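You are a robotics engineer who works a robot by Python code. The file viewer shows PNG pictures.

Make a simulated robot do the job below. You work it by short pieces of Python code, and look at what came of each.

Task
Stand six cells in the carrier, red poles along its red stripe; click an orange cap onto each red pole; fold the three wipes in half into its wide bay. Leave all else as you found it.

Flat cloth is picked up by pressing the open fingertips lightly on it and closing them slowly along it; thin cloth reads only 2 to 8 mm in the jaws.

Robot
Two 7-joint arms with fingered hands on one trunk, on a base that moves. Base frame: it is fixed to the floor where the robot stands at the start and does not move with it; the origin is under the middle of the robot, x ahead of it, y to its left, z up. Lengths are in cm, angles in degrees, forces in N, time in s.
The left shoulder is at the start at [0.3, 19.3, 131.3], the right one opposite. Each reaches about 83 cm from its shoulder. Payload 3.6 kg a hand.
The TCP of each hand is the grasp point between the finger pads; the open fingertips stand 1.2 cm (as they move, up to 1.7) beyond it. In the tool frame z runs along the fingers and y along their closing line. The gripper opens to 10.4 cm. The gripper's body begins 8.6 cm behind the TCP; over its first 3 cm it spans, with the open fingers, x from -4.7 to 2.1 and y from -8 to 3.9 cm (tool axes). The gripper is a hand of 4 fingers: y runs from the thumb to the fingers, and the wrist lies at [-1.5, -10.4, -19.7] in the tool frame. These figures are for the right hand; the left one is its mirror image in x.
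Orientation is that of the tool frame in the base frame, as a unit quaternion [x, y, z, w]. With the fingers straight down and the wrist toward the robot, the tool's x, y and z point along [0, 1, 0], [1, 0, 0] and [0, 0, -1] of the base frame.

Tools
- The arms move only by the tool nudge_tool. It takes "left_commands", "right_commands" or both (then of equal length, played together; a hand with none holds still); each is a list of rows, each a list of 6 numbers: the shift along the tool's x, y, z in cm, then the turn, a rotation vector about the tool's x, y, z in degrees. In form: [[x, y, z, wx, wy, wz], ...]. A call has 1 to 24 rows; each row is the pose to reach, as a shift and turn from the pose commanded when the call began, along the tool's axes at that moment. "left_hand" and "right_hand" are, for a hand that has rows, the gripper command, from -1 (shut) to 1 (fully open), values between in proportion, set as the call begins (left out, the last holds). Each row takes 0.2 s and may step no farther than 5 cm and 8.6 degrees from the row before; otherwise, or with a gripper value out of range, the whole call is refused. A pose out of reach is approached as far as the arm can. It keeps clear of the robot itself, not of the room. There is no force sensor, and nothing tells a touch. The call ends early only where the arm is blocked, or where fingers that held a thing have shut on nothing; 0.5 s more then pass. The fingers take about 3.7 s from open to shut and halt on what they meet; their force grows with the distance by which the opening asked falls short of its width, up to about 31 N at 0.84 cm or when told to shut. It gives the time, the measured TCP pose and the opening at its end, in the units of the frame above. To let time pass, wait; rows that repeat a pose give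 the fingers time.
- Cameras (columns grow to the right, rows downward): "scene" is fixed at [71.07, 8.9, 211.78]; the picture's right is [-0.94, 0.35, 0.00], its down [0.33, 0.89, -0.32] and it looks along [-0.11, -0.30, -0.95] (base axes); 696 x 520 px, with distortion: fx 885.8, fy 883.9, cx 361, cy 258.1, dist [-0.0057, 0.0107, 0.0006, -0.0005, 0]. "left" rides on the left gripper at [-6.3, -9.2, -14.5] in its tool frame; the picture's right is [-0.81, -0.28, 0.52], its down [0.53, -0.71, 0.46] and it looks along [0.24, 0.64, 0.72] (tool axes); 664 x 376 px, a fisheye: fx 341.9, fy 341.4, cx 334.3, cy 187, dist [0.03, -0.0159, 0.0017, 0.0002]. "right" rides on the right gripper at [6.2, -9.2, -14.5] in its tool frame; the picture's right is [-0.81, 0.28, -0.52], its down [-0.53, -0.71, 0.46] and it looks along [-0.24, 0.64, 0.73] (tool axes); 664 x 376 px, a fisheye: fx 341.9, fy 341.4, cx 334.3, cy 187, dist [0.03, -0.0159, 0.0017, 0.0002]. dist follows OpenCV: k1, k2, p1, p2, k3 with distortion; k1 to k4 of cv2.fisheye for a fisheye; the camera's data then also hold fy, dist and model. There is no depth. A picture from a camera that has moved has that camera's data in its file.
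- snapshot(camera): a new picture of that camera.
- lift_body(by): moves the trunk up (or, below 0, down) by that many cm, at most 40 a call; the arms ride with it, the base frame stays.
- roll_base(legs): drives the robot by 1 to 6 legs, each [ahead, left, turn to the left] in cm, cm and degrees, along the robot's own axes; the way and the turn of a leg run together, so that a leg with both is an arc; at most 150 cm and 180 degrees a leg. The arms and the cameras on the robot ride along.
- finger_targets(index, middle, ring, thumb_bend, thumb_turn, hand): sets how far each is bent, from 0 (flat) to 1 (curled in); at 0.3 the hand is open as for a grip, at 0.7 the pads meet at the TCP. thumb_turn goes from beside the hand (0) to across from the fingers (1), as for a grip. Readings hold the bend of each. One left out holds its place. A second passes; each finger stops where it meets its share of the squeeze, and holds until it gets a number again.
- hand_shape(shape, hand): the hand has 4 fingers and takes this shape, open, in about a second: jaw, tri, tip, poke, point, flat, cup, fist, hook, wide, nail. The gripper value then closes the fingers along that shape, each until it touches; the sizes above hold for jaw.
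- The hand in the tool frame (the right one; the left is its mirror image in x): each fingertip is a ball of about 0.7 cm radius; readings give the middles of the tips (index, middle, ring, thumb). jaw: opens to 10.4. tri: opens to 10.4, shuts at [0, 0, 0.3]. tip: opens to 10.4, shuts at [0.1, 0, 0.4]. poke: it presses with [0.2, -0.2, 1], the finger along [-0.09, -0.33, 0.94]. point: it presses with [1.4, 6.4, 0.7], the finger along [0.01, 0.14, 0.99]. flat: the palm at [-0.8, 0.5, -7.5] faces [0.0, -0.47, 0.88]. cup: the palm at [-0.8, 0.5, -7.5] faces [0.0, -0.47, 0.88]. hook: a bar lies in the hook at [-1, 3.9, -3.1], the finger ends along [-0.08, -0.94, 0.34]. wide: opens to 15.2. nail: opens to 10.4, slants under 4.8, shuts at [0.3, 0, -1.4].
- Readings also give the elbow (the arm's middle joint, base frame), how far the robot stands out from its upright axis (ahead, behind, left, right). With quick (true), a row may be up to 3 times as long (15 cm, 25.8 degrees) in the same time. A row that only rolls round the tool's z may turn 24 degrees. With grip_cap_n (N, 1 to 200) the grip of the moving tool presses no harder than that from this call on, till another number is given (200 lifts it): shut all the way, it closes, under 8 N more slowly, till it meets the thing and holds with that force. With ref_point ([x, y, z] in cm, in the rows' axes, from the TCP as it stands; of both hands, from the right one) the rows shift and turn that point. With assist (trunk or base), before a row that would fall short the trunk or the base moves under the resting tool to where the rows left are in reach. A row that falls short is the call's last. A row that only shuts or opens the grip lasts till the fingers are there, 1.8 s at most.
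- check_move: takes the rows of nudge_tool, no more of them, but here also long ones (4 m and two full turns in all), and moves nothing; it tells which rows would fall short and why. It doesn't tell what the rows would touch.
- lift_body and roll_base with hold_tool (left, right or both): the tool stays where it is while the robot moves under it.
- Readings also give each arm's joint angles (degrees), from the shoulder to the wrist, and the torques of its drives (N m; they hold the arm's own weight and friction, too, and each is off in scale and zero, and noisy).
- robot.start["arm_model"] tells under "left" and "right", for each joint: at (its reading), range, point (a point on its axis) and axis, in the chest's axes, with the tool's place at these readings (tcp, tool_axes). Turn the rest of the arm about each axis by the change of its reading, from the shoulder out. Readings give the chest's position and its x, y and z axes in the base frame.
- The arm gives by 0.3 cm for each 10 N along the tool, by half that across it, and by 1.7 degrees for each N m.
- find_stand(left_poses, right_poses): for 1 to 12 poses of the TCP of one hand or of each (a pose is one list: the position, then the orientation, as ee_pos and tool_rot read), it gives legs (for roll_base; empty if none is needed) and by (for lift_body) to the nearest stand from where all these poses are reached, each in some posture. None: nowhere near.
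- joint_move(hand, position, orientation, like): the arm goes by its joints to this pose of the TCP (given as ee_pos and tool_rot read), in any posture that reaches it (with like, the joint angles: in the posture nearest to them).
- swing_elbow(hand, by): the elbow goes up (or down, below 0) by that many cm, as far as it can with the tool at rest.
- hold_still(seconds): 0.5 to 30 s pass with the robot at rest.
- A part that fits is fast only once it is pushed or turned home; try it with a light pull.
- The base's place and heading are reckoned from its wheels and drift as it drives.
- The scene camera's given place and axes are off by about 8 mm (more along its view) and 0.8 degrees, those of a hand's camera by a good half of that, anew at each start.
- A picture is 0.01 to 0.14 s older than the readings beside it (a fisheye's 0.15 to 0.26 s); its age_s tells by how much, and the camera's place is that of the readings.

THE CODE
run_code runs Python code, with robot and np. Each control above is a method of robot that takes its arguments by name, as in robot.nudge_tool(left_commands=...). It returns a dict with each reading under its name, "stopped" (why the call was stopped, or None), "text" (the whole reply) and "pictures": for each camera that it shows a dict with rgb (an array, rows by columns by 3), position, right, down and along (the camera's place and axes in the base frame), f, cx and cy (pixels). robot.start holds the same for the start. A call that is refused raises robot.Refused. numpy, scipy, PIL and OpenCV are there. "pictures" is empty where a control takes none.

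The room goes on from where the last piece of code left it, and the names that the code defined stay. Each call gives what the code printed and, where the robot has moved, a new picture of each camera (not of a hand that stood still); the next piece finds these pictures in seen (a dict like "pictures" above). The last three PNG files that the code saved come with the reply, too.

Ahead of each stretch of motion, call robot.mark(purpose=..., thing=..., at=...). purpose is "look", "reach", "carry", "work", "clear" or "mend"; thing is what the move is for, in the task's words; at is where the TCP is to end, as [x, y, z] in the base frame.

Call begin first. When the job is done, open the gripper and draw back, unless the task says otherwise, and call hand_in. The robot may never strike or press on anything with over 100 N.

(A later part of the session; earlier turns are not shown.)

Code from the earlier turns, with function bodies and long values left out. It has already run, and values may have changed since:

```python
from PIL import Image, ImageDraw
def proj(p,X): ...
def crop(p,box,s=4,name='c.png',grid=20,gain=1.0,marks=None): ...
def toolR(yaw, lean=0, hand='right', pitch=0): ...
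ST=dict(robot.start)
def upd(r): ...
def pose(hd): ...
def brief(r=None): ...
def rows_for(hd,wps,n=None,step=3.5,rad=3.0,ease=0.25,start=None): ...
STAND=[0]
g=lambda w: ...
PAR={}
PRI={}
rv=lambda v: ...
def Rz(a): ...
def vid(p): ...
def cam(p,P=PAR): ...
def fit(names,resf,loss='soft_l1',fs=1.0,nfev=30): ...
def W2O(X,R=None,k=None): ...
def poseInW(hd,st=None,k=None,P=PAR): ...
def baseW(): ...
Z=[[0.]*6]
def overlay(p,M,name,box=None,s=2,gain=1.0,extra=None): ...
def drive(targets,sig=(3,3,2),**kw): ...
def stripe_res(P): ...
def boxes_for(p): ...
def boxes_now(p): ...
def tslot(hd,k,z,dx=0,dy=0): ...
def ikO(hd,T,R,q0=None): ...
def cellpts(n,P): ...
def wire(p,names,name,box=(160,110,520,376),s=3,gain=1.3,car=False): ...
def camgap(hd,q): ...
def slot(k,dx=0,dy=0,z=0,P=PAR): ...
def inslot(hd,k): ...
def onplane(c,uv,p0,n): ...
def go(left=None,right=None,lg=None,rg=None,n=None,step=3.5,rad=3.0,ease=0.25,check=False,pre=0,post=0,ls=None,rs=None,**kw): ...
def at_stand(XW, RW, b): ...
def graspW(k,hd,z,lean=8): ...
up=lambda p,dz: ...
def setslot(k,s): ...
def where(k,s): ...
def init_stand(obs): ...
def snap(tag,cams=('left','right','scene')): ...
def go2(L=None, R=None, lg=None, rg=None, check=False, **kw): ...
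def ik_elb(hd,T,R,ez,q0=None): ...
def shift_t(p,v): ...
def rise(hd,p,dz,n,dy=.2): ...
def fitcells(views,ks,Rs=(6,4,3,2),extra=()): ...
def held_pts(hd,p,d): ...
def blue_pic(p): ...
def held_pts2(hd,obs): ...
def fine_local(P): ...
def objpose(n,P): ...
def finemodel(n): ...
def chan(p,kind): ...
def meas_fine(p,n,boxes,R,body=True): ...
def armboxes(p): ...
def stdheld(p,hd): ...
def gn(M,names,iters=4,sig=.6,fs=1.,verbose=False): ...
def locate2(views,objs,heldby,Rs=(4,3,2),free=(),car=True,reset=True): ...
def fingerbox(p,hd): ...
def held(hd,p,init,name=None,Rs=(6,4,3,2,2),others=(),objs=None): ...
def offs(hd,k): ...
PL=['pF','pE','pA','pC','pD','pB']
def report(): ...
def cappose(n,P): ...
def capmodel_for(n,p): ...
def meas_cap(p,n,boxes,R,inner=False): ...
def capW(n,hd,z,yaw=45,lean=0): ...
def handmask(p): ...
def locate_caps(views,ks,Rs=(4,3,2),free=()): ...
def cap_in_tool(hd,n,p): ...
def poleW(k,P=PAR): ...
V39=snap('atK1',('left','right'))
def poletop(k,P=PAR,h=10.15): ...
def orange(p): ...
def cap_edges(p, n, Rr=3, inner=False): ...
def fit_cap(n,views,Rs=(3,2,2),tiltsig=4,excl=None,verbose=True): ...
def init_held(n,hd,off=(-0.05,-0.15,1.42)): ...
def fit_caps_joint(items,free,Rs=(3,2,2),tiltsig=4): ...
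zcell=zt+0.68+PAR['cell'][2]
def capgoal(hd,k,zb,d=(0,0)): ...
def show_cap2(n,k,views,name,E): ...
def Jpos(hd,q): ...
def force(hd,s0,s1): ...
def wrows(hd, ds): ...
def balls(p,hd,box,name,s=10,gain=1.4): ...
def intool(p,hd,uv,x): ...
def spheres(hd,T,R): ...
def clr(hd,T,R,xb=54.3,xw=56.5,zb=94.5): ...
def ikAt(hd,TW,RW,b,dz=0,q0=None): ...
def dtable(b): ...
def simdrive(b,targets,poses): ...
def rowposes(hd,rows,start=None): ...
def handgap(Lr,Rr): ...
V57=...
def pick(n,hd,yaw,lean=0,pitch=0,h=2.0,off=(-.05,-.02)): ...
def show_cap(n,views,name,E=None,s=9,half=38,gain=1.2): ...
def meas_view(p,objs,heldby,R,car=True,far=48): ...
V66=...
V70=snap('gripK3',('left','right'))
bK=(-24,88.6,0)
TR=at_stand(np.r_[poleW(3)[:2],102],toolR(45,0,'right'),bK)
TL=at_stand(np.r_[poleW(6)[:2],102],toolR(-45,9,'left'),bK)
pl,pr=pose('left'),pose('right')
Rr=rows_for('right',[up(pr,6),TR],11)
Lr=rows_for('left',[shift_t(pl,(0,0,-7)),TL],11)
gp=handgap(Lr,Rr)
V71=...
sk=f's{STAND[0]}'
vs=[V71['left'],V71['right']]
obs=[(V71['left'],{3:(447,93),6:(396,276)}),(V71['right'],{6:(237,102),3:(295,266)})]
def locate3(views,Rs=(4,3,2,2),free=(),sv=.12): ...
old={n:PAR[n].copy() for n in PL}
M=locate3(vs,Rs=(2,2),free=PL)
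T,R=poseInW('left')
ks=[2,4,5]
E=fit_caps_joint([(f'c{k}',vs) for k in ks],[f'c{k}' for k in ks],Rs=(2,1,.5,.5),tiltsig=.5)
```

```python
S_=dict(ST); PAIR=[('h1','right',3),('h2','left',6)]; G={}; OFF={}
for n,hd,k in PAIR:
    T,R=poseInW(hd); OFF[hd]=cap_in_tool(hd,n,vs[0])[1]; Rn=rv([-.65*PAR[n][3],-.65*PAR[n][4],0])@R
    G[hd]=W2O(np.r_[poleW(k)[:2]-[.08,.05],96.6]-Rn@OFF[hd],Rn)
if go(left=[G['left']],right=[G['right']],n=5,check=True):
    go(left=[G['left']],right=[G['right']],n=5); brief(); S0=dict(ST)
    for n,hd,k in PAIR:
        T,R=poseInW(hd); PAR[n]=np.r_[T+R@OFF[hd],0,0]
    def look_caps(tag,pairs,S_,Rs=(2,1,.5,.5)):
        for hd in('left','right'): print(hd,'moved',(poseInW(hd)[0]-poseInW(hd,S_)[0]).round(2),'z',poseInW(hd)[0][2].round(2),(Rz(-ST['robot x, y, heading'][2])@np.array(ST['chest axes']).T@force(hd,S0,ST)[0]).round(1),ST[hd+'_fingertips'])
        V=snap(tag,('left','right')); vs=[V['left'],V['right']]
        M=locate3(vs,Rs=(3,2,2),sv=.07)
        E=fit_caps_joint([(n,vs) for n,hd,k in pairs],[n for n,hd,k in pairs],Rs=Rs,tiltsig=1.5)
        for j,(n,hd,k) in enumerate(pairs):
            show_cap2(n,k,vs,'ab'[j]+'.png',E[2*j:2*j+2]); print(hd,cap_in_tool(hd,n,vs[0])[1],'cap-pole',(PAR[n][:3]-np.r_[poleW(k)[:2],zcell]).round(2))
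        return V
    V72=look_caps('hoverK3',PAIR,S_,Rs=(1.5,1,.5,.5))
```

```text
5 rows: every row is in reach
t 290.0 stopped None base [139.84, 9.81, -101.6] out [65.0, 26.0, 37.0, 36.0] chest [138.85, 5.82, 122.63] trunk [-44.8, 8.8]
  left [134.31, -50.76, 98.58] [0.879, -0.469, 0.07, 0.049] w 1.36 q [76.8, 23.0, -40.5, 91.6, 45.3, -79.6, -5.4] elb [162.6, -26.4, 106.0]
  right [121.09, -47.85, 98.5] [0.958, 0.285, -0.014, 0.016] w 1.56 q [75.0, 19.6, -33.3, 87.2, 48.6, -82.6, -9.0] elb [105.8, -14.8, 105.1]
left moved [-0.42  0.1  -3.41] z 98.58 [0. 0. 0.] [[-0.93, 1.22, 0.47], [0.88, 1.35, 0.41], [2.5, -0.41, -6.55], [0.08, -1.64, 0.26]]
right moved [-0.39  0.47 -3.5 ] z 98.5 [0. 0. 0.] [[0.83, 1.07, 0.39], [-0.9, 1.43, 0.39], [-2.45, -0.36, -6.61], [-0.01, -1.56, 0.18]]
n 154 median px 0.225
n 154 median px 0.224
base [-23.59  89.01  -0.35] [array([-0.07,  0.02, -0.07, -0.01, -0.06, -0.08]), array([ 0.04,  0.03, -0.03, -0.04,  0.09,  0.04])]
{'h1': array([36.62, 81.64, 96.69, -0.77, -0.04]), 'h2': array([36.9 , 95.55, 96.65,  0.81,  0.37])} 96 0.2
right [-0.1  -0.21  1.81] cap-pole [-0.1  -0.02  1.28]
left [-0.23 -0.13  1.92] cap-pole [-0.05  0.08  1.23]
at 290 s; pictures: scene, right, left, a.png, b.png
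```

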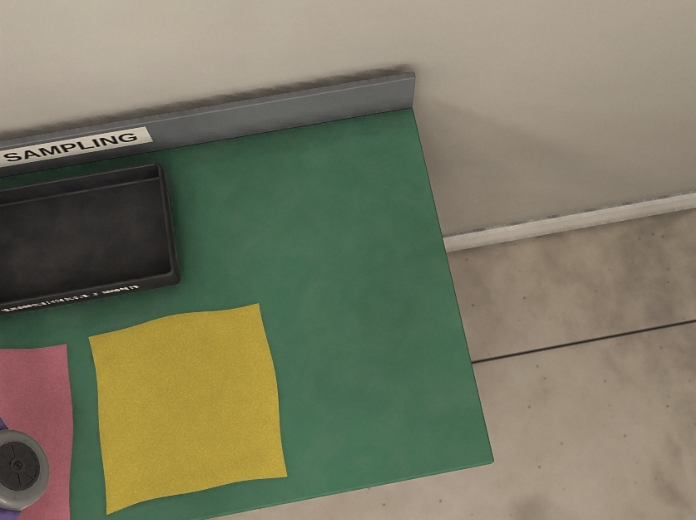

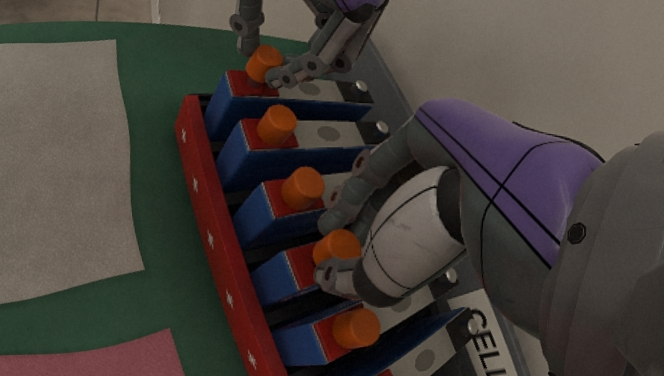

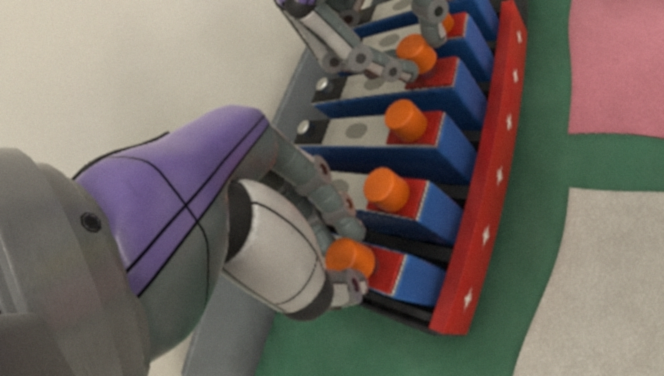

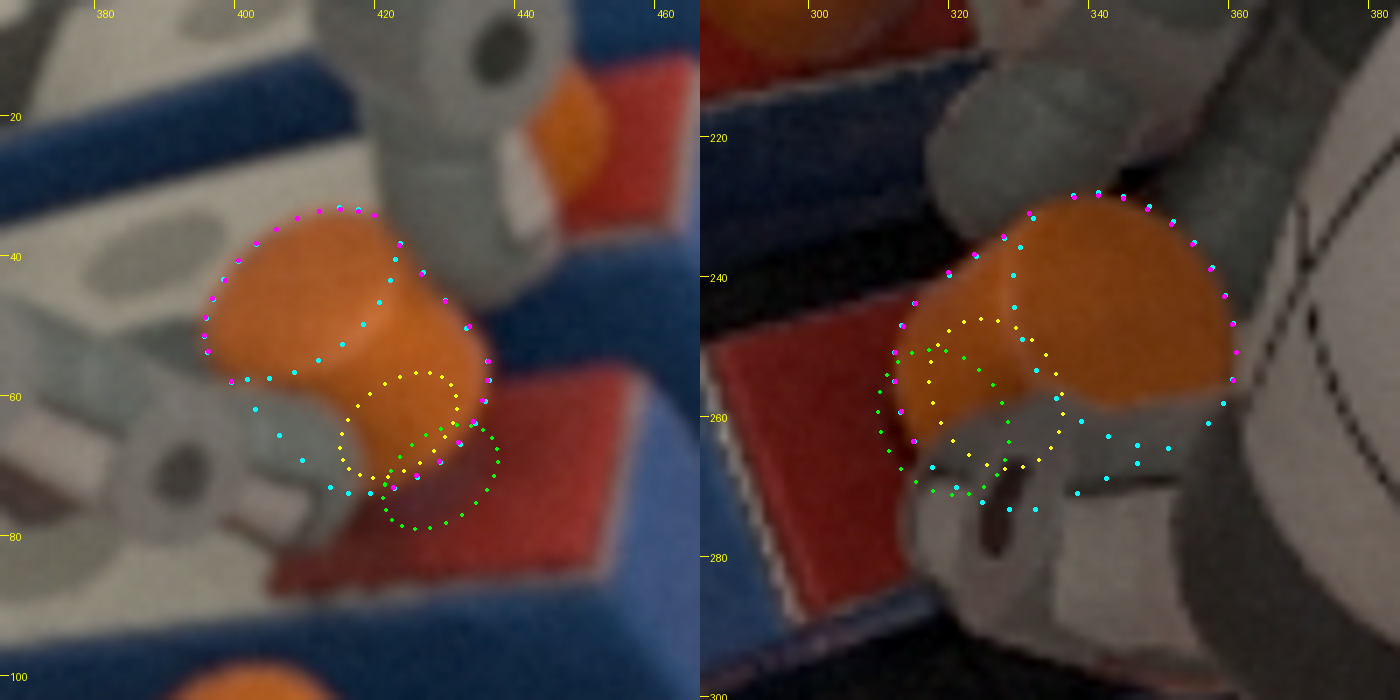

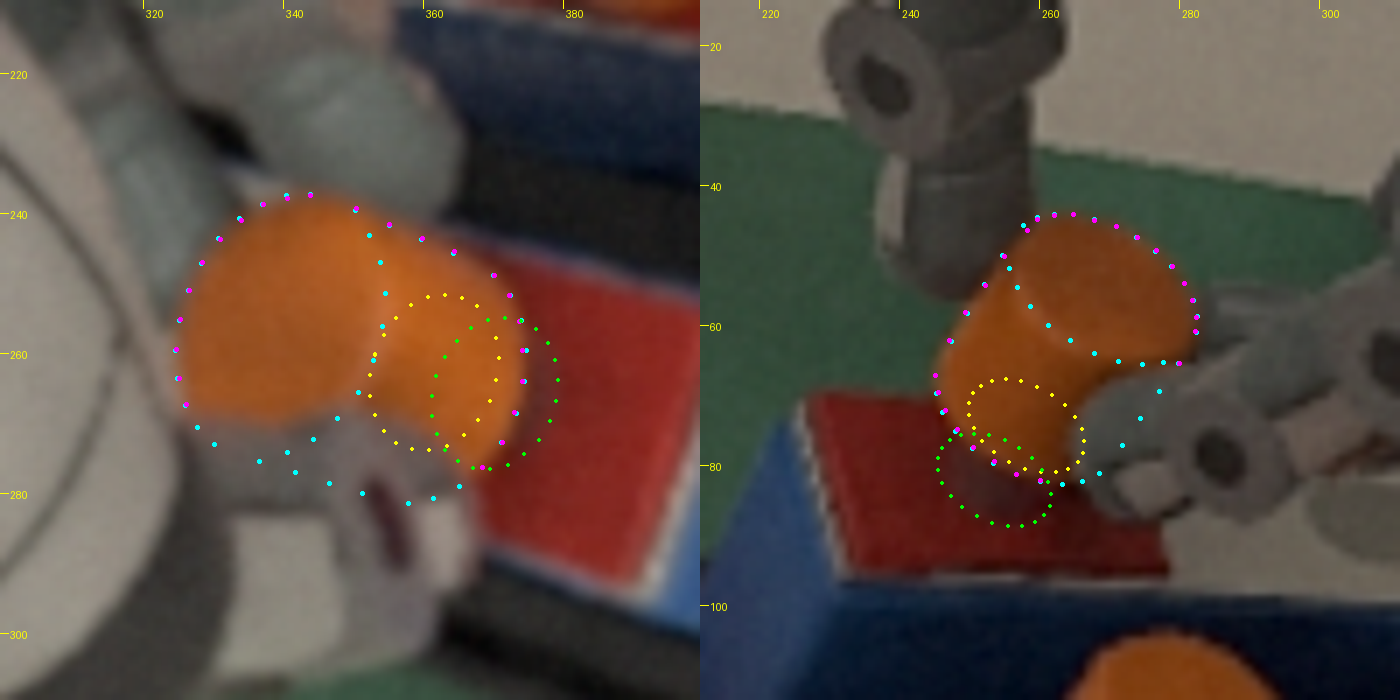

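```python
S_=dict(ST)
robot.mark(purpose='work',thing='orange caps onto the red poles',at=[float(x) for x in pose('right')[0]-[0,0,1.3]])
zs=[.1,.45,.8,1.08]
go2(wrows('left',[(.06,-.07,-z*.97) for z in zs]),wrows('right',[(.11,.02,-z) for z in zs]))
mv={hd:poseInW(hd)[0]-poseInW(hd,S_)[0] for hd in('left','right')}; print(mv,[force(hd,S0,ST)[0] for hd in mv])
if all(m[2]<-.8 for m in mv.values()):
    zs=[0,0,.3,.65,1.0,1.3,1.55]
    go2(wrows('left',[(-.06+.05*z,.06,-z) for z in zs]),wrows('right',[(-.06+.05*z,-.06,-z) for z in zs]),lg=-1,rg=-1,grip_cap_n=24)
brief()
for n,hd,k in PAIR: PAR[n]=np.r_[poleW(k)[:2],zcell+.22,0,0]
V73=look_caps('pressK3',PAIR,S_,Rs=(3,2,1,.5,.5))
```

```text
{'left': array([ 0.08, -0.08, -0.96]), 'right': array([ 0.08,  0.02, -0.93])} [array([ 1. , -0. , -2.6]), array([ 0.8, -0.7, -2.3])]
t 292.8 stopped None base [139.83, 9.81, -101.6] out [65.0, 26.0, 37.0, 36.0] chest [138.9, 6.18, 122.67] trunk [-44.8, 8.8]
  left [134.22, -50.74, 97.14] [0.879, -0.468, 0.068, 0.058] w 1.2 q [74.8, 23.1, -40.8, 91.0, 44.1, -76.6, -6.0] elb [162.7, -25.8, 105.2]
  right [121.03, -47.85, 97.15] [0.958, 0.285, -0.015, 0.024] w 1.12 q [73.3, 19.6, -33.5, 86.5, 48.0, -79.9, -10.1] elb [105.9, -14.2, 104.4]
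left moved [-0.   -0.09 -1.44] z 97.14 [ -2.6   0.  -19. ] [[-0.91, 0.98, 0.26], [0.87, 1.18, 0.31], [2.5, -0.41, -6.55], [0.19, -1.52, 0.36]]
right moved [ 0.01 -0.06 -1.35] z 97.15 [  5.3   3.2 -25.7] [[1.12, 0.77, 0.32], [-0.9, 1.34, 0.25], [-2.47, -0.39, -6.54], [-0.01, -1.38, 0.18]]
n 122 median px 0.193
n 122 median px 0.191
base [-23.58  89.03  -0.39] [array([-0.04, -0.01, -0.07,  0.02, -0.06,  0.  ]), array([ 0.01,  0.02,  0.03, -0.03,  0.09, -0.03])]
{'h1': array([36.75, 81.7 , 95.52,  0.09, -0.08]), 'h2': array([36.89, 95.42, 95.57, -0.14,  1.37])} 76 0.16
right [-0.08 -0.05  1.64] cap-pole [0.03 0.05 0.11]
left [-0.19 -0.16  1.56] cap-pole [-0.05 -0.04  0.16]
at 293 s; pictures: scene, right, left, a.png, b.png
```

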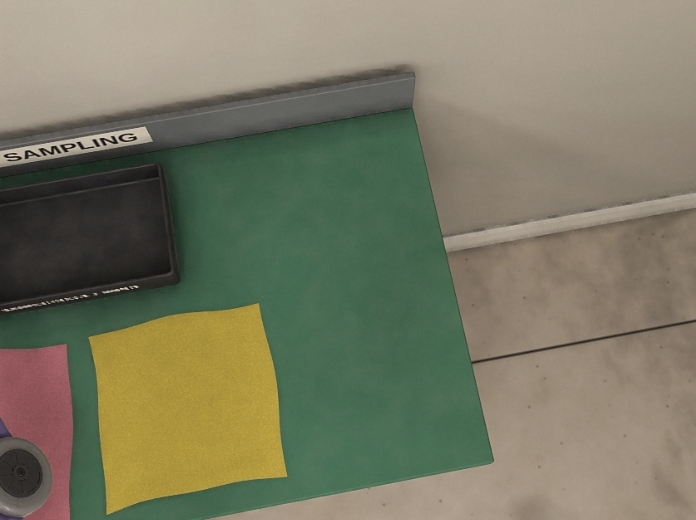

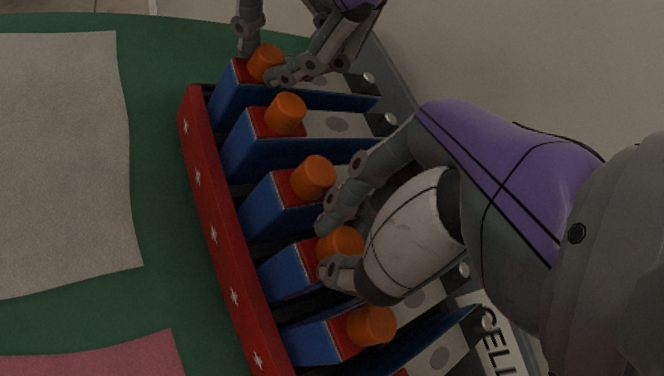

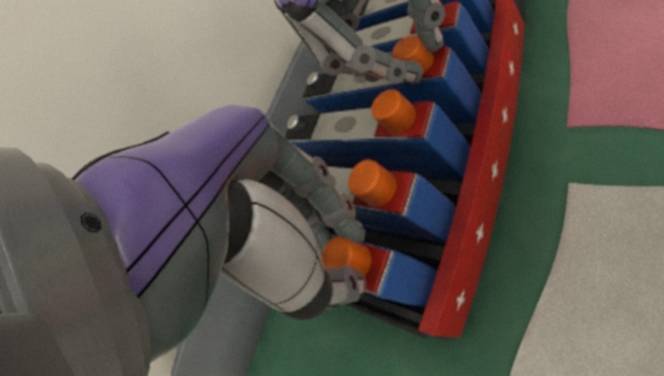

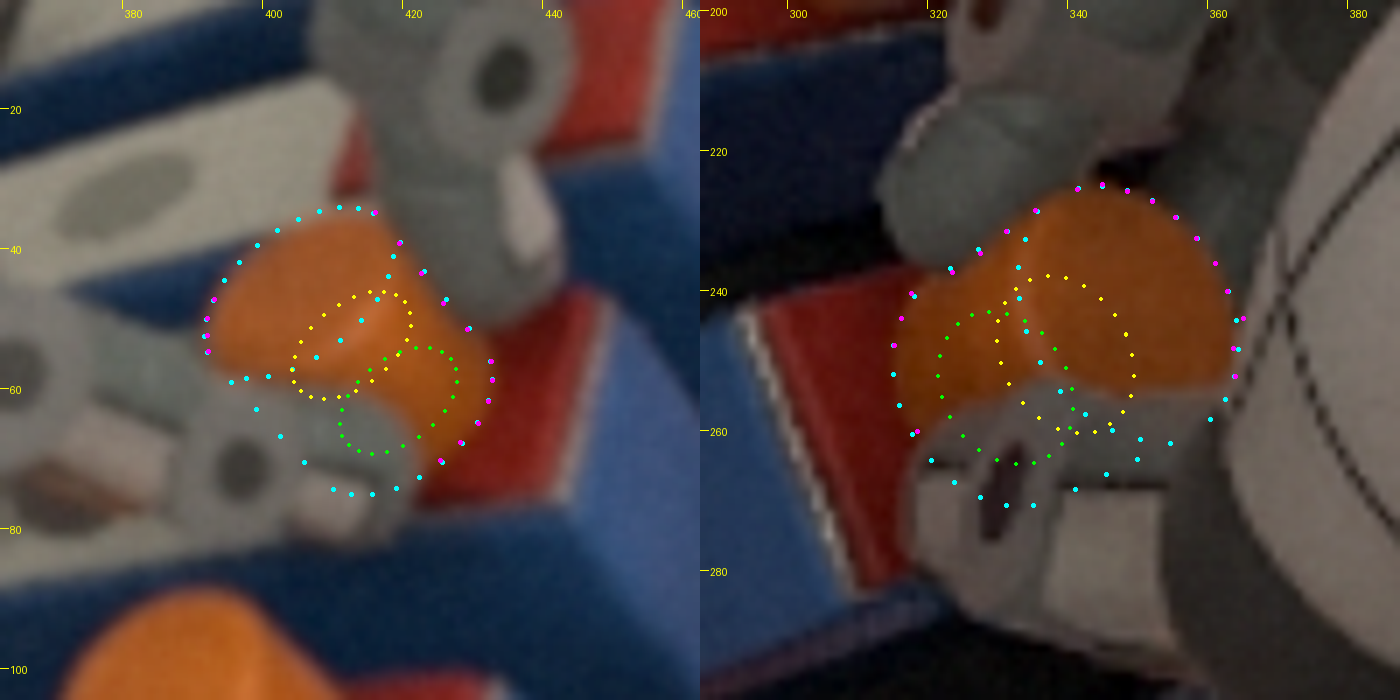

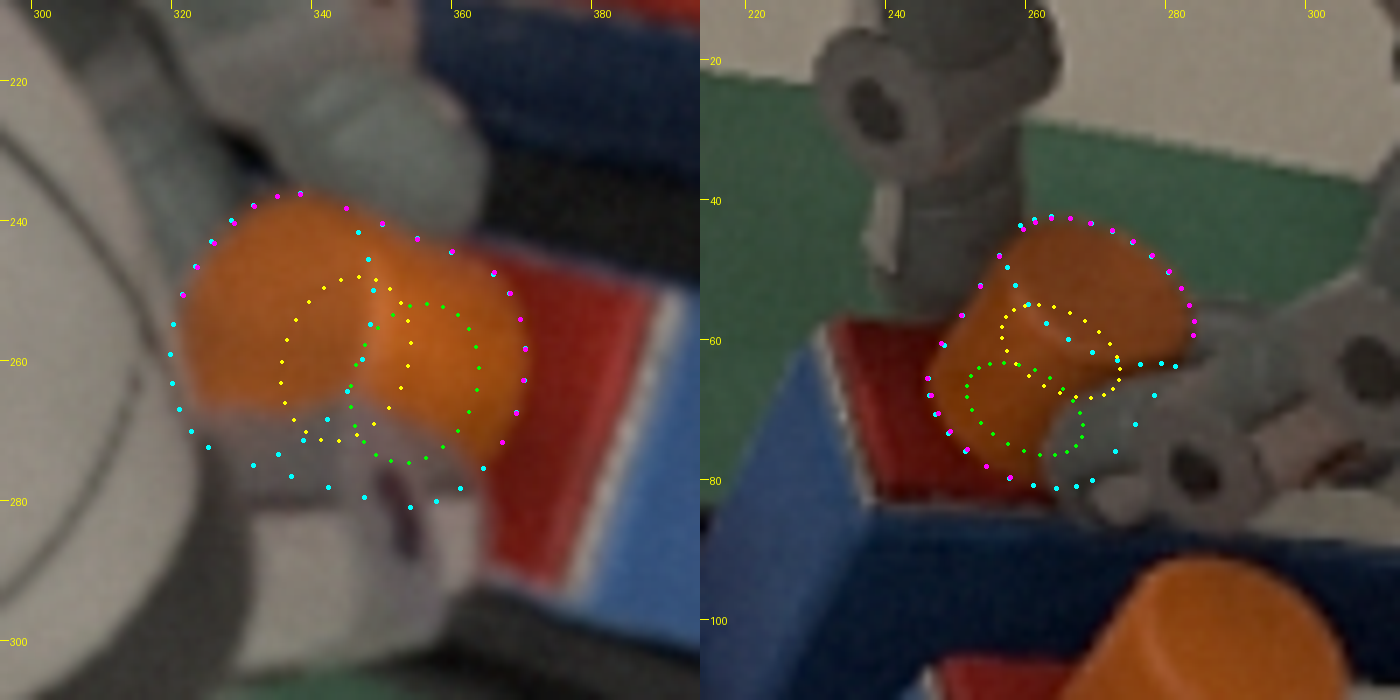

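```python
S_=dict(ST)
robot.mark(purpose='work',thing='orange caps, light pull',at=[float(x) for x in pose('right')[0]+[0,0,.65]])
zs=[.4,.75,.92,.95,1.0,1.1,1.35,1.6,1.85]
go2(wrows('left',[(-.05*min(z,1.2),0,z-.05) for z in zs]),wrows('right',[(-.05*min(z,1.2),0,z) for z in zs]),lg=-1,rg=-1,grip_cap_n=2); brief()
V74=look_caps('pullK3',PAIR,S_,Rs=(4,3,2,1,.5,.5))
```

```text
t 295.0 stopped None base [139.83, 9.81, -101.6] out [66.0, 26.0, 37.0, 36.0] chest [138.83, 5.74, 122.61] trunk [-44.8, 8.8]
  left [134.3, -50.83, 97.64] [0.879, -0.469, 0.069, 0.05] w 1.36 q [75.7, 23.1, -40.6, 91.4, 44.7, -78.4, -5.6] elb [162.7, -26.1, 105.5]
  right [120.98, -48.0, 97.62] [0.958, 0.286, -0.018, 0.015] w 1.36 q [74.3, 19.6, -33.6, 86.8, 48.1, -81.7, -9.6] elb [105.9, -14.6, 104.8]
left moved [0.07 0.1  0.5 ] z 97.64 [0.1 0.5 5.5] [[-0.86, 1.22, 0.4], [0.82, 1.51, 0.44], [2.56, -0.54, -5.97], [0.14, -1.7, 0.25]]
right moved [ 0.16 -0.02  0.47] z 97.62 [-0.4 -0.4  5.2] [[0.97, 1.03, 0.41], [-0.95, 1.48, 0.38], [-2.45, -0.62, -5.96], [-0.11, -1.71, 0.31]]
n 123 median px 0.271
n 124 median px 0.266
base [-23.52  89.21  -0.57] [array([ 0.03,  0.01,  0.12, -0.06,  0.14,  0.05]), array([-0.1 ,  0.02,  0.02, -0.02, -0.04, -0.12])]
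{'h1': array([36.89, 81.65, 95.62,  1.11,  0.7 ]), 'h2': array([36.93, 95.45, 95.69, -0.16,  1.23])} 91 0.28
right [-0.05 -0.08  2.  ] cap-pole [ 0.17 -0.    0.21]
left [-0.37 -0.18  1.91] cap-pole [-0.01 -0.02  0.28]
at 295 s; pictures: scene, right, left, a.png, b.png
```

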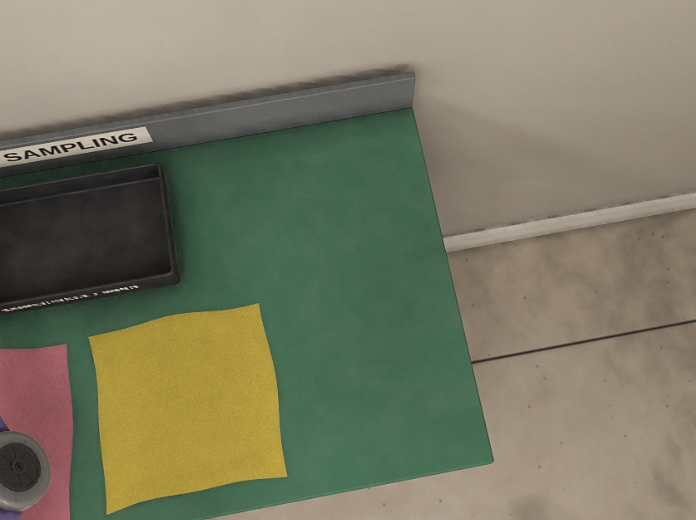

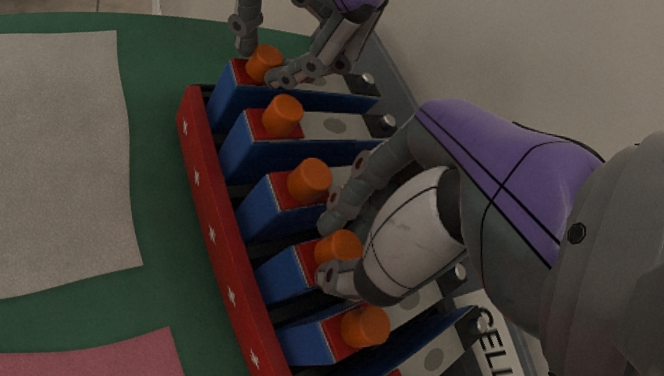

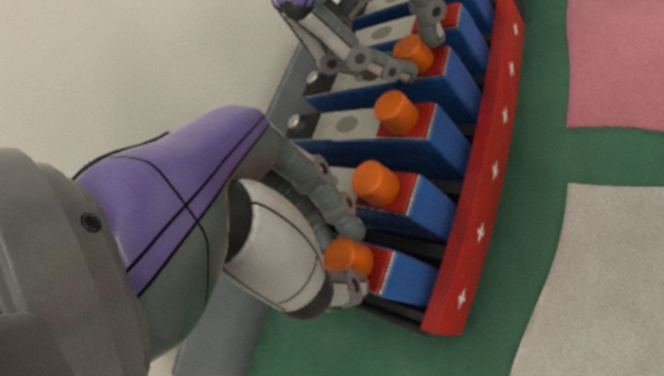

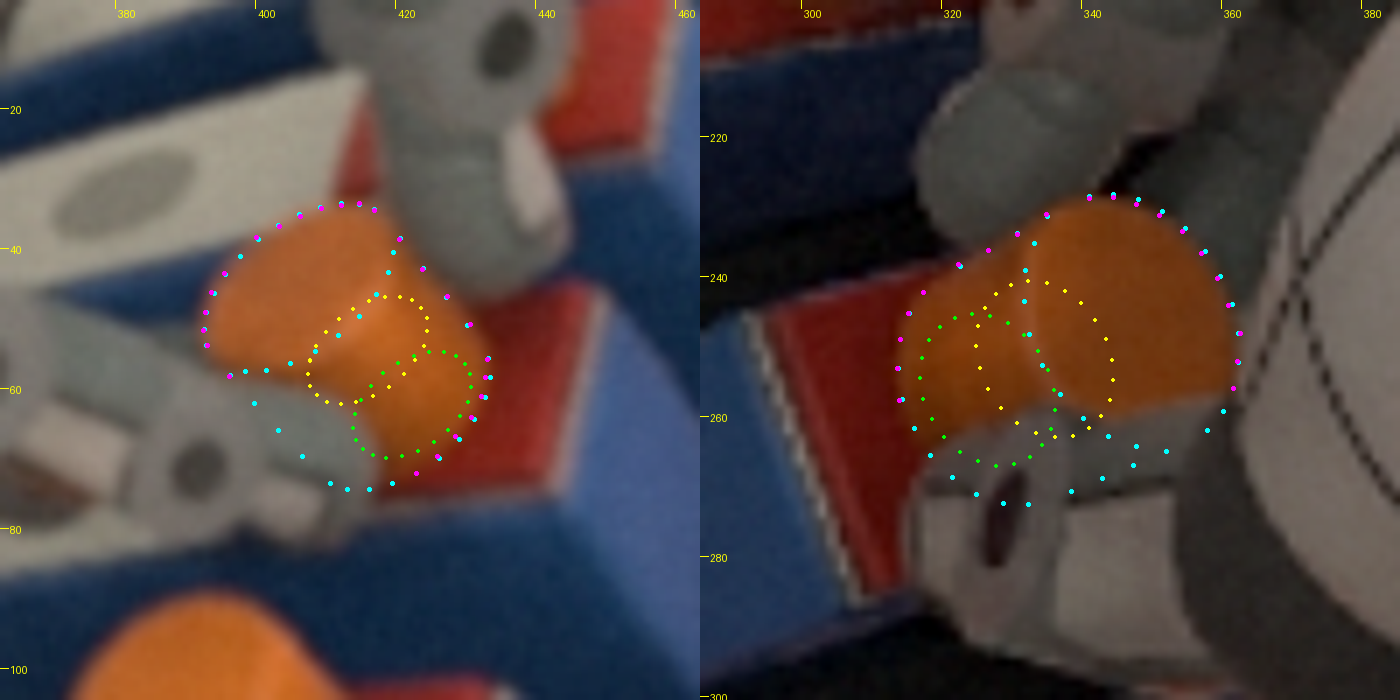

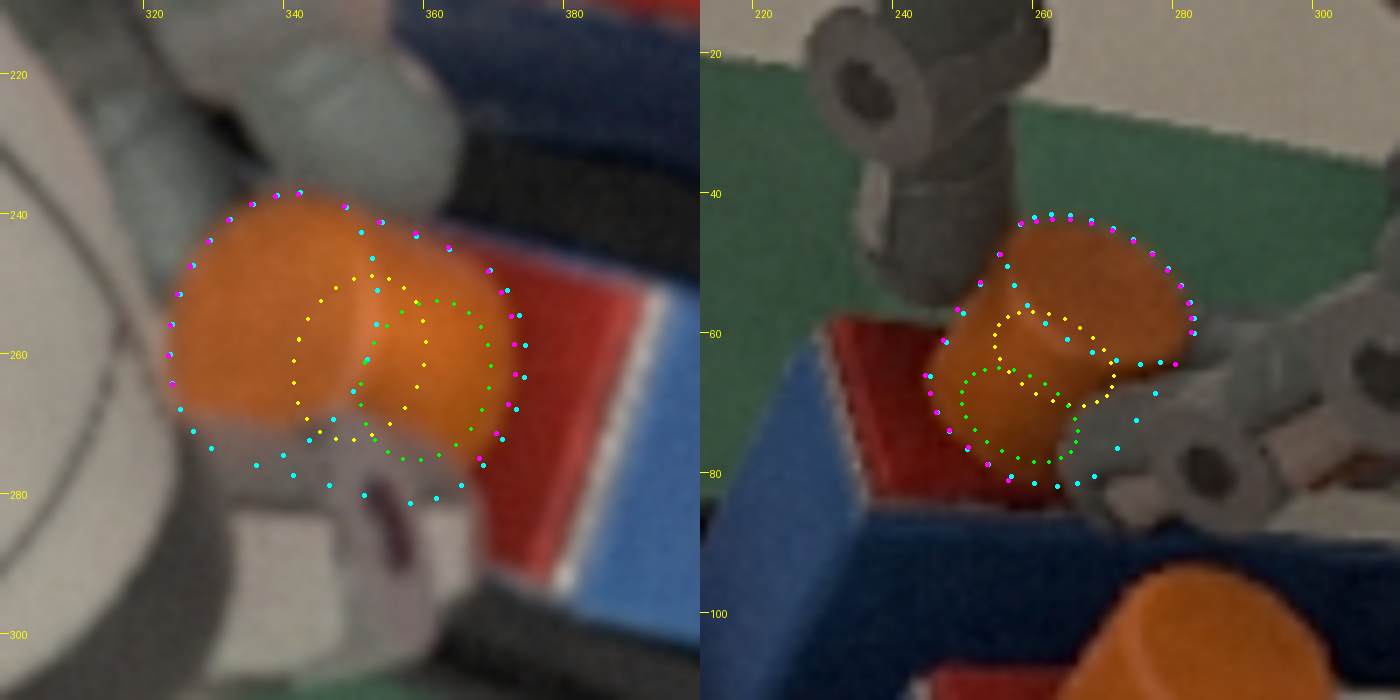

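```python
import cv2
CAPPED=[1,2,3,4,5,6]
def ortho(p,z,box=(-5,56,20,118),s=8):
    x0,x1,y0,y1=box; X,Y=np.meshgrid(np.arange(x1,x0,-1/s),np.arange(y1,y0,-1/s),indexing='ij'); c=cam(p)
    Pts=np.c_[X.ravel(),Y.ravel(),np.full(X.size,z)]; uv=proj(c,Pts); uv[((Pts-c['position'])@c['along'])<=0.05*np.linalg.norm(Pts-c['position'],axis=1)]=-9
    return cv2.remap(p['rgb'],uv[:,0].reshape(X.shape).astype(np.float32),uv[:,1].reshape(X.shape).astype(np.float32),cv2.INTER_CUBIC)
def showortho(ps,z,box,s,name,gain=1.2,marks=()):
    ims=[]
    for p in ps:
        I=Image.fromarray((255*(ortho(p,z,box,s)/255.)**(1/gain)).astype(np.uint8)); d=ImageDraw.Draw(I); x0,x1,y0,y1=box
        for x in range(int(np.ceil(x0/5))*5,int(x1)+1,5):
            d.text((2,(x1-x)*s-5),str(x),fill=(255,255,0))
            for y in range(int(np.ceil(y0/5))*5,int(y1)+1,5): u,v=(y1-y)*s,(x1-x)*s; d.line([(u-2,v),(u+2,v)],fill=(0,255,255)); d.line([(u,v-2),(u,v+2)],fill=(0,255,255))
        for y in range(int(np.ceil(y0/5))*5,int(y1)+1,5): d.text(((y1-y)*s-6,2),str(y),fill=(255,255,0))
        for x,y in marks: u,v=(y1-y)*s,(x1-x)*s; d.ellipse([u-3,v-3,u+3,v+3],fill=(255,0,0))
        ims.append(np.array(I))
    Image.fromarray(np.hstack(ims)).save(name)
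showortho([V66['right'],V71['right'],V71['left']],85.7,(-3,34,80,117),14,'a.png')
showortho([V57['left'],V39['left'],V57['right']],85.7,(-3,34,50,87),14,'b.png')
```

```text
at 295 s; pictures: a.png, b.png
```

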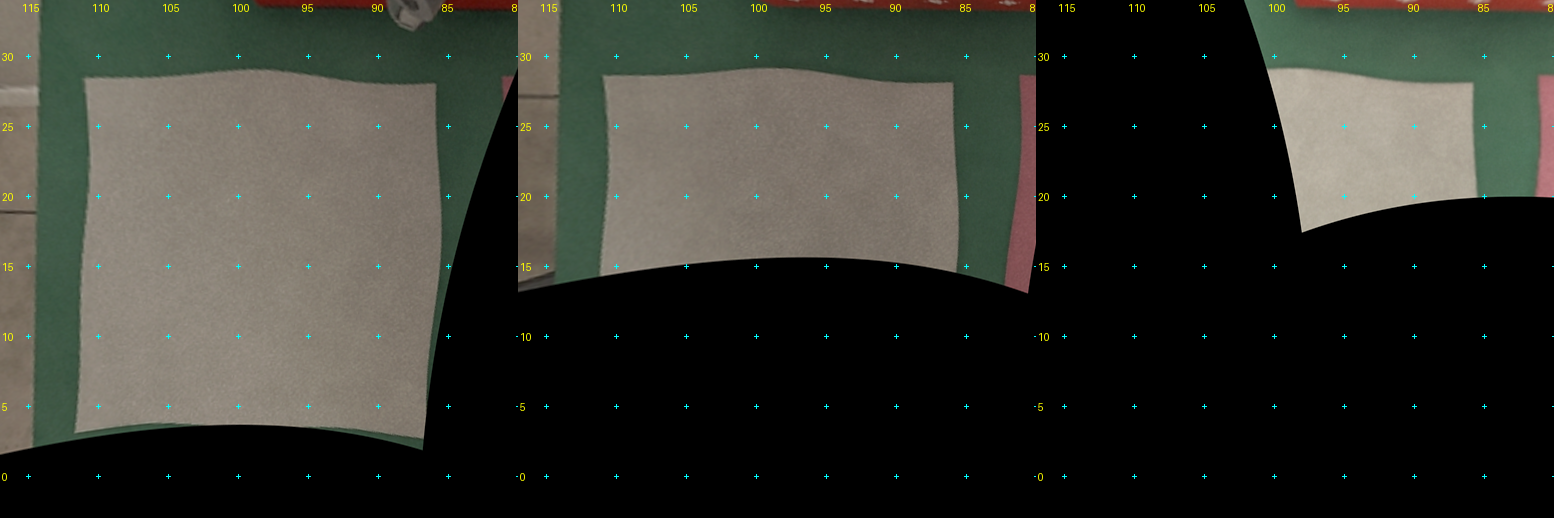

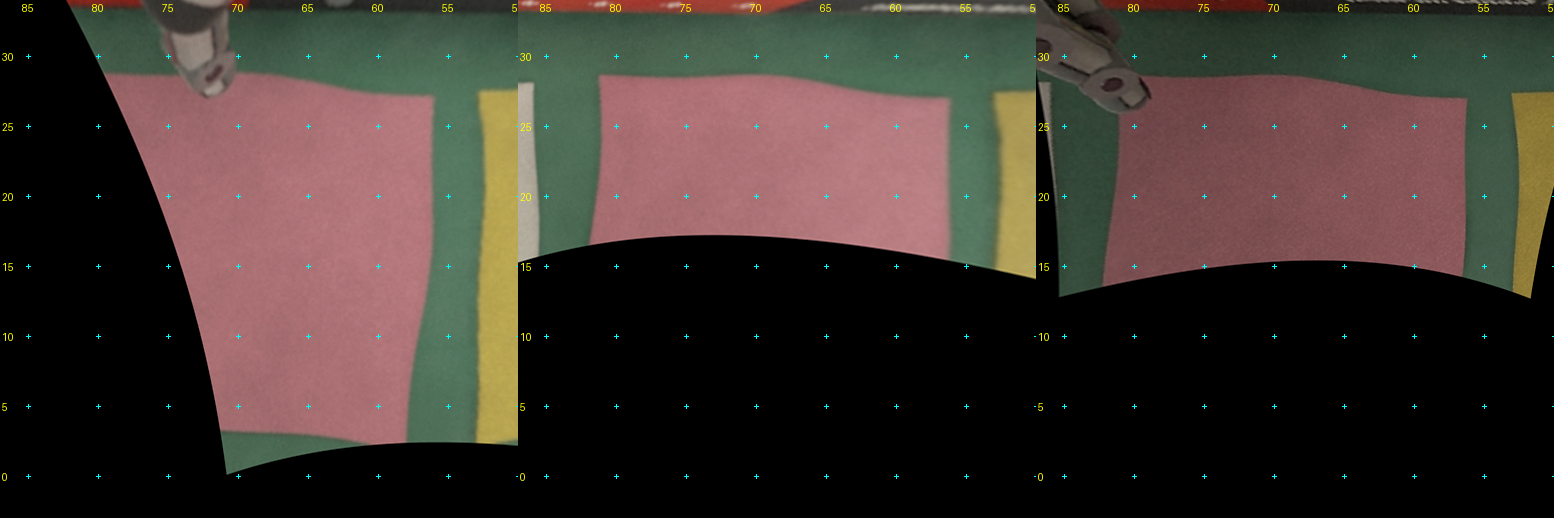

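```python
def hp(X,Y,z,hd,yaw=0,pitch=0): return np.array([X,Y,z],float),toolR(yaw,0,hd,pitch)
print(toolR(0,0,'right',-20).round(2))
b=baseW()
for hd,X,Y in(('left',16.05,107.8),('right',15.55,89.4)):
    for z in(86.8,92,100):
        print(hd,z,ikAt(hd,*hp(X,Y,z,hd,-1.5),b))
for bb in((-23.5,55,0),(-26,55,0)):
  print(bb)
  for hd,s in(('left',1),('right',-1)):
    for X,Y,z,pt_ in((48,55.1,100,-20),(48,55.1,97,-20),(38.7,55.1,90.5,-20),(15.3,69,86.8,0),(15,40.7,86.8,0)):
        print(' ',hd,X,Y,z,ikAt(hd,*hp(X,Y+s*9.2,z,hd,0,pt_),bb))
```

```text
[[ 0.    0.94  0.34]
 [ 1.    0.    0.  ]
 [ 0.    0.34 -0.94]]
left 86.8 (array([ 19.,  30., -12., 137.,  13., -88.,  29.]), np.float64(0.0), np.float64(27.5), array([-17., 123.,  94.]), (np.float64(-2.1), np.float64(9.3)))
left 92 (array([ 30.,  35., -14., 138.,  22., -97.,  34.]), np.float64(1.71), np.float64(27.0), array([-12., 125.,  96.]), (np.float64(-2.0), np.float64(9.3)))
left 100 (array([  52.,   42.,  -19.,  138.,   40., -109.,   44.]), np.float64(3.3), np.float64(27.0), array([ -4., 128., 102.]), (np.float64(-2.1), np.float64(9.3)))
right 86.8 (array([  38.,    9.,  -50.,  125.,  -12., -103.,   48.]), np.float64(0.0), np.float64(33.0), array([-8., 67., 92.]), (np.float64(-3.1), np.float64(8.9)))
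right 92 (array([  79.,   23.,  -80.,  129.,   23., -109.,   89.]), np.float64(0.0), np.float64(31.2), array([  7.,  60., 105.]), (np.float64(-5.6), np.float64(7.5)))
right 100 (array([ 101.,   22.,  -84.,  133.,   46., -109.,  101.]), np.float64(0.0), np.float64(29.4), array([ 12.,  60., 116.]), (np.float64(-5.9), np.float64(7.3)))
(-23.5, 55, 0)
  left 48 55.1 100 (array([ 75.,  13., -35.,  79.,   8., -67.,  33.]), np.float64(0.0), np.float64(50.0), array([  8.,  79., 104.]), (np.float64(-4.2), np.float64(8.5)))
  left 48 55.1 97 (array([ 72.,  12., -35.,  77.,   6., -63.,  34.]), np.float64(0.0), np.float64(50.6), array([  7.,  79., 103.]), (np.float64(-4.5), np.float64(8.3)))
  left 38.7 55.1 90.5 (array([ 52.,  15., -32.,  98.,  -3., -66.,  36.]), np.float64(0.0), np.float64(43.8), array([-1., 81., 96.]), (np.float64(-4.6), np.float64(8.3)))
  left 15.3 69 86.8 (array([ 13.,  35.,  -4., 137.,  20., -83.,  27.]), np.float64(0.0), np.float64(27.5), array([-19.,  92.,  96.]), (np.float64(-2.2), np.float64(9.2)))
  left 15 40.7 86.8 (array([  43.,    6.,  -58.,  120.,  -12., -105.,   54.]), np.float64(0.0), np.float64(35.1), array([-6., 75., 93.]), (np.float64(-3.6), np.float64(8.8)))
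  right 48 55.1 100 (array([ 73.,  10., -31.,  79.,   5., -68.,  30.]), np.float64(0.0), np.float64(50.0), array([  8.,  32., 104.]), (np.float64(-3.7), np.float64(8.6)))
  right 48 55.1 97 (array([ 71.,   9., -31.,  77.,   3., -64.,  30.]), np.float64(0.0), np.float64(50.6), array([  7.,  32., 103.]), (np.float64(-3.9), np.float64(8.5)))
  right 38.7 55.1 90.5 (array([ 50.,  11., -28.,  98.,  -6., -66.,  31.]), np.float64(0.0), np.float64(43.8), array([-1., 31., 95.]), (np.float64(-3.9), np.float64(8.5)))
  right 15.3 69 86.8 (array([  41.,    4.,  -55.,  119.,  -14., -104.,   51.]), np.float64(0.0), np.float64(35.5), array([-6., 36., 92.]), (np.float64(-3.3), np.float64(8.8)))
  right 15 40.7 86.8 (array([ 12.,  21.,   3., 137.,  16., -88.,  13.]), np.float64(0.0), np.float64(27.5), array([-20.,  24.,  93.]), (np.float64(0.2), np.float64(9.4)))
(-26, 55, 0)
  left 48 55.1 100 (array([ 79.,  11., -36.,  70.,   9., -62.,  32.]), np.float64(0.0), np.float64(52.5), array([  7.,  78., 106.]), (np.float64(-4.3), np.float64(8.4)))
  left 48 55.1 97 (array([ 76.,  10., -36.,  68.,   7., -59.,  33.]), np.float64(0.0), np.float64(53.0), array([  6.,  78., 105.]), (np.float64(-4.6), np.float64(8.3)))
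  left 38.7 55.1 90.5 (array([ 56.,  14., -32.,  92.,  -2., -64.,  36.]), np.float64(0.0), np.float64(45.9), array([-2., 80., 97.]), (np.float64(-4.7), np.float64(8.2)))
  left 15.3 69 86.8 (array([ 19.,  37.,  -8., 132.,  21., -82.,  29.]), np.float64(0.0), np.float64(29.8), array([-19.,  93.,  97.]), (np.float64(-2.6), np.float64(9.1)))
  left 15 40.7 86.8 (array([  46.,    5.,  -56.,  116.,   -9., -103.,   53.]), np.float64(0.0), np.float64(36.8), array([-7., 75., 93.]), (np.float64(-3.7), np.float64(8.7)))
  right 48 55.1 100 (array([ 78.,   8., -32.,  70.,   6., -63.,  30.]), np.float64(0.0), np.float64(52.5), array([  7.,  33., 106.]), (np.float64(-4.0), np.float64(8.5)))
  right 48 55.1 97 (array([ 75.,   8., -32.,  68.,   4., -59.,  30.]), np.float64(0.0), np.float64(53.0), array([  6.,  33., 104.]), (np.float64(-4.2), np.float64(8.4)))
  right 38.7 55.1 90.5 (array([ 54.,  10., -28.,  92.,  -5., -64.,  31.]), np.float64(0.0), np.float64(45.9), array([-2., 31., 96.]), (np.float64(-4.1), np.float64(8.5)))
  right 15.3 69 86.8 (array([  44.,    4.,  -53.,  116.,  -12., -102.,   50.]), np.float64(0.0), np.float64(36.8), array([-8., 36., 93.]), (np.float64(-3.4), np.float64(8.7)))
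  right 15 40.7 86.8 (array([ 17.,  23.,   0., 133.,  17., -87.,  16.]), np.float64(0.0), np.float64(29.4), array([-20.,  23.,  93.]), (np.float64(-0.3), np.float64(9.4)))
at 295 s; pictures: none, as the robot has not moved
```

```python
robot.mark(purpose='clear',thing='orange caps',at=[float(x) for x in pose('right')[0]+[0,0,9]])
go2(Z*2,Z*2,lg=g(2.9),rg=g(2.9),grip_cap_n=200); print(ST['left_width'],ST['right_width'],ST['left_fingertips'],ST['right_fingertips'])
if min(ST['left_width'],ST['right_width'])>1.9:
    r=upd(robot.lift_body(by=8.8)); brief(); print(ST['chest axes'])
    V75=snap('offK3',('left','right')); vs=[V75['left'],V75['right']]; HOLD=[]
    M=locate3(vs,sv=.07)
    ks=[1,2,3,4,5,6]
    crop(V75['left'],(280,0,580,376),2.4,'a.png'); crop(V75['right'],(130,0,430,376),2.4,'b.png',gain=1.3)
```

```text
2.6 2.68 [[-0.91, 2.11, 0.4], [0.88, 2.16, 0.45], [2.5, -0.65, -5.59], [0.01, -2.26, 0.47]] [[0.84, 2.18, 0.49], [-0.91, 2.23, 0.42], [-2.51, -0.67, -5.53], [0.04, -2.23, 0.32]]
t 298.2 stopped None base [139.84, 9.81, -101.6] out [66.0, 26.0, 34.0, 32.0] chest [139.97, 11.31, 131.51] trunk [-53.6, 0.0]
  left [134.25, -50.82, 106.32] [0.879, -0.47, 0.068, 0.052] w 2.6 q [63.7, 16.2, -38.4, 73.5, 44.1, -73.2, -15.6] elb [159.9, -22.11, 116.5]
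  right [121.03, -47.95, 106.23] [0.958, 0.286, -0.015, 0.014] w 2.72 q [64.5, 13.7, -33.3, 67.0, 48.5, -75.9, -19.2] elb [109.6, -12.2, 116.9]
[[-0.1994, -0.9725, -0.1204], [0.9796, -0.2009, 0.0], [-0.0242, -0.118, 0.9927]]
n 392 median px 0.197
n 393 median px 0.207
base [-23.59  89.1   -0.41] [array([-0.35, -0.15, -0.37,  0.32, -0.33, -0.07]), array([ 0.23, -0.11, -0.25,  0.07,  0.39, -0.23])]
at 298 s; pictures: scene, right, left, a.png, b.png
```

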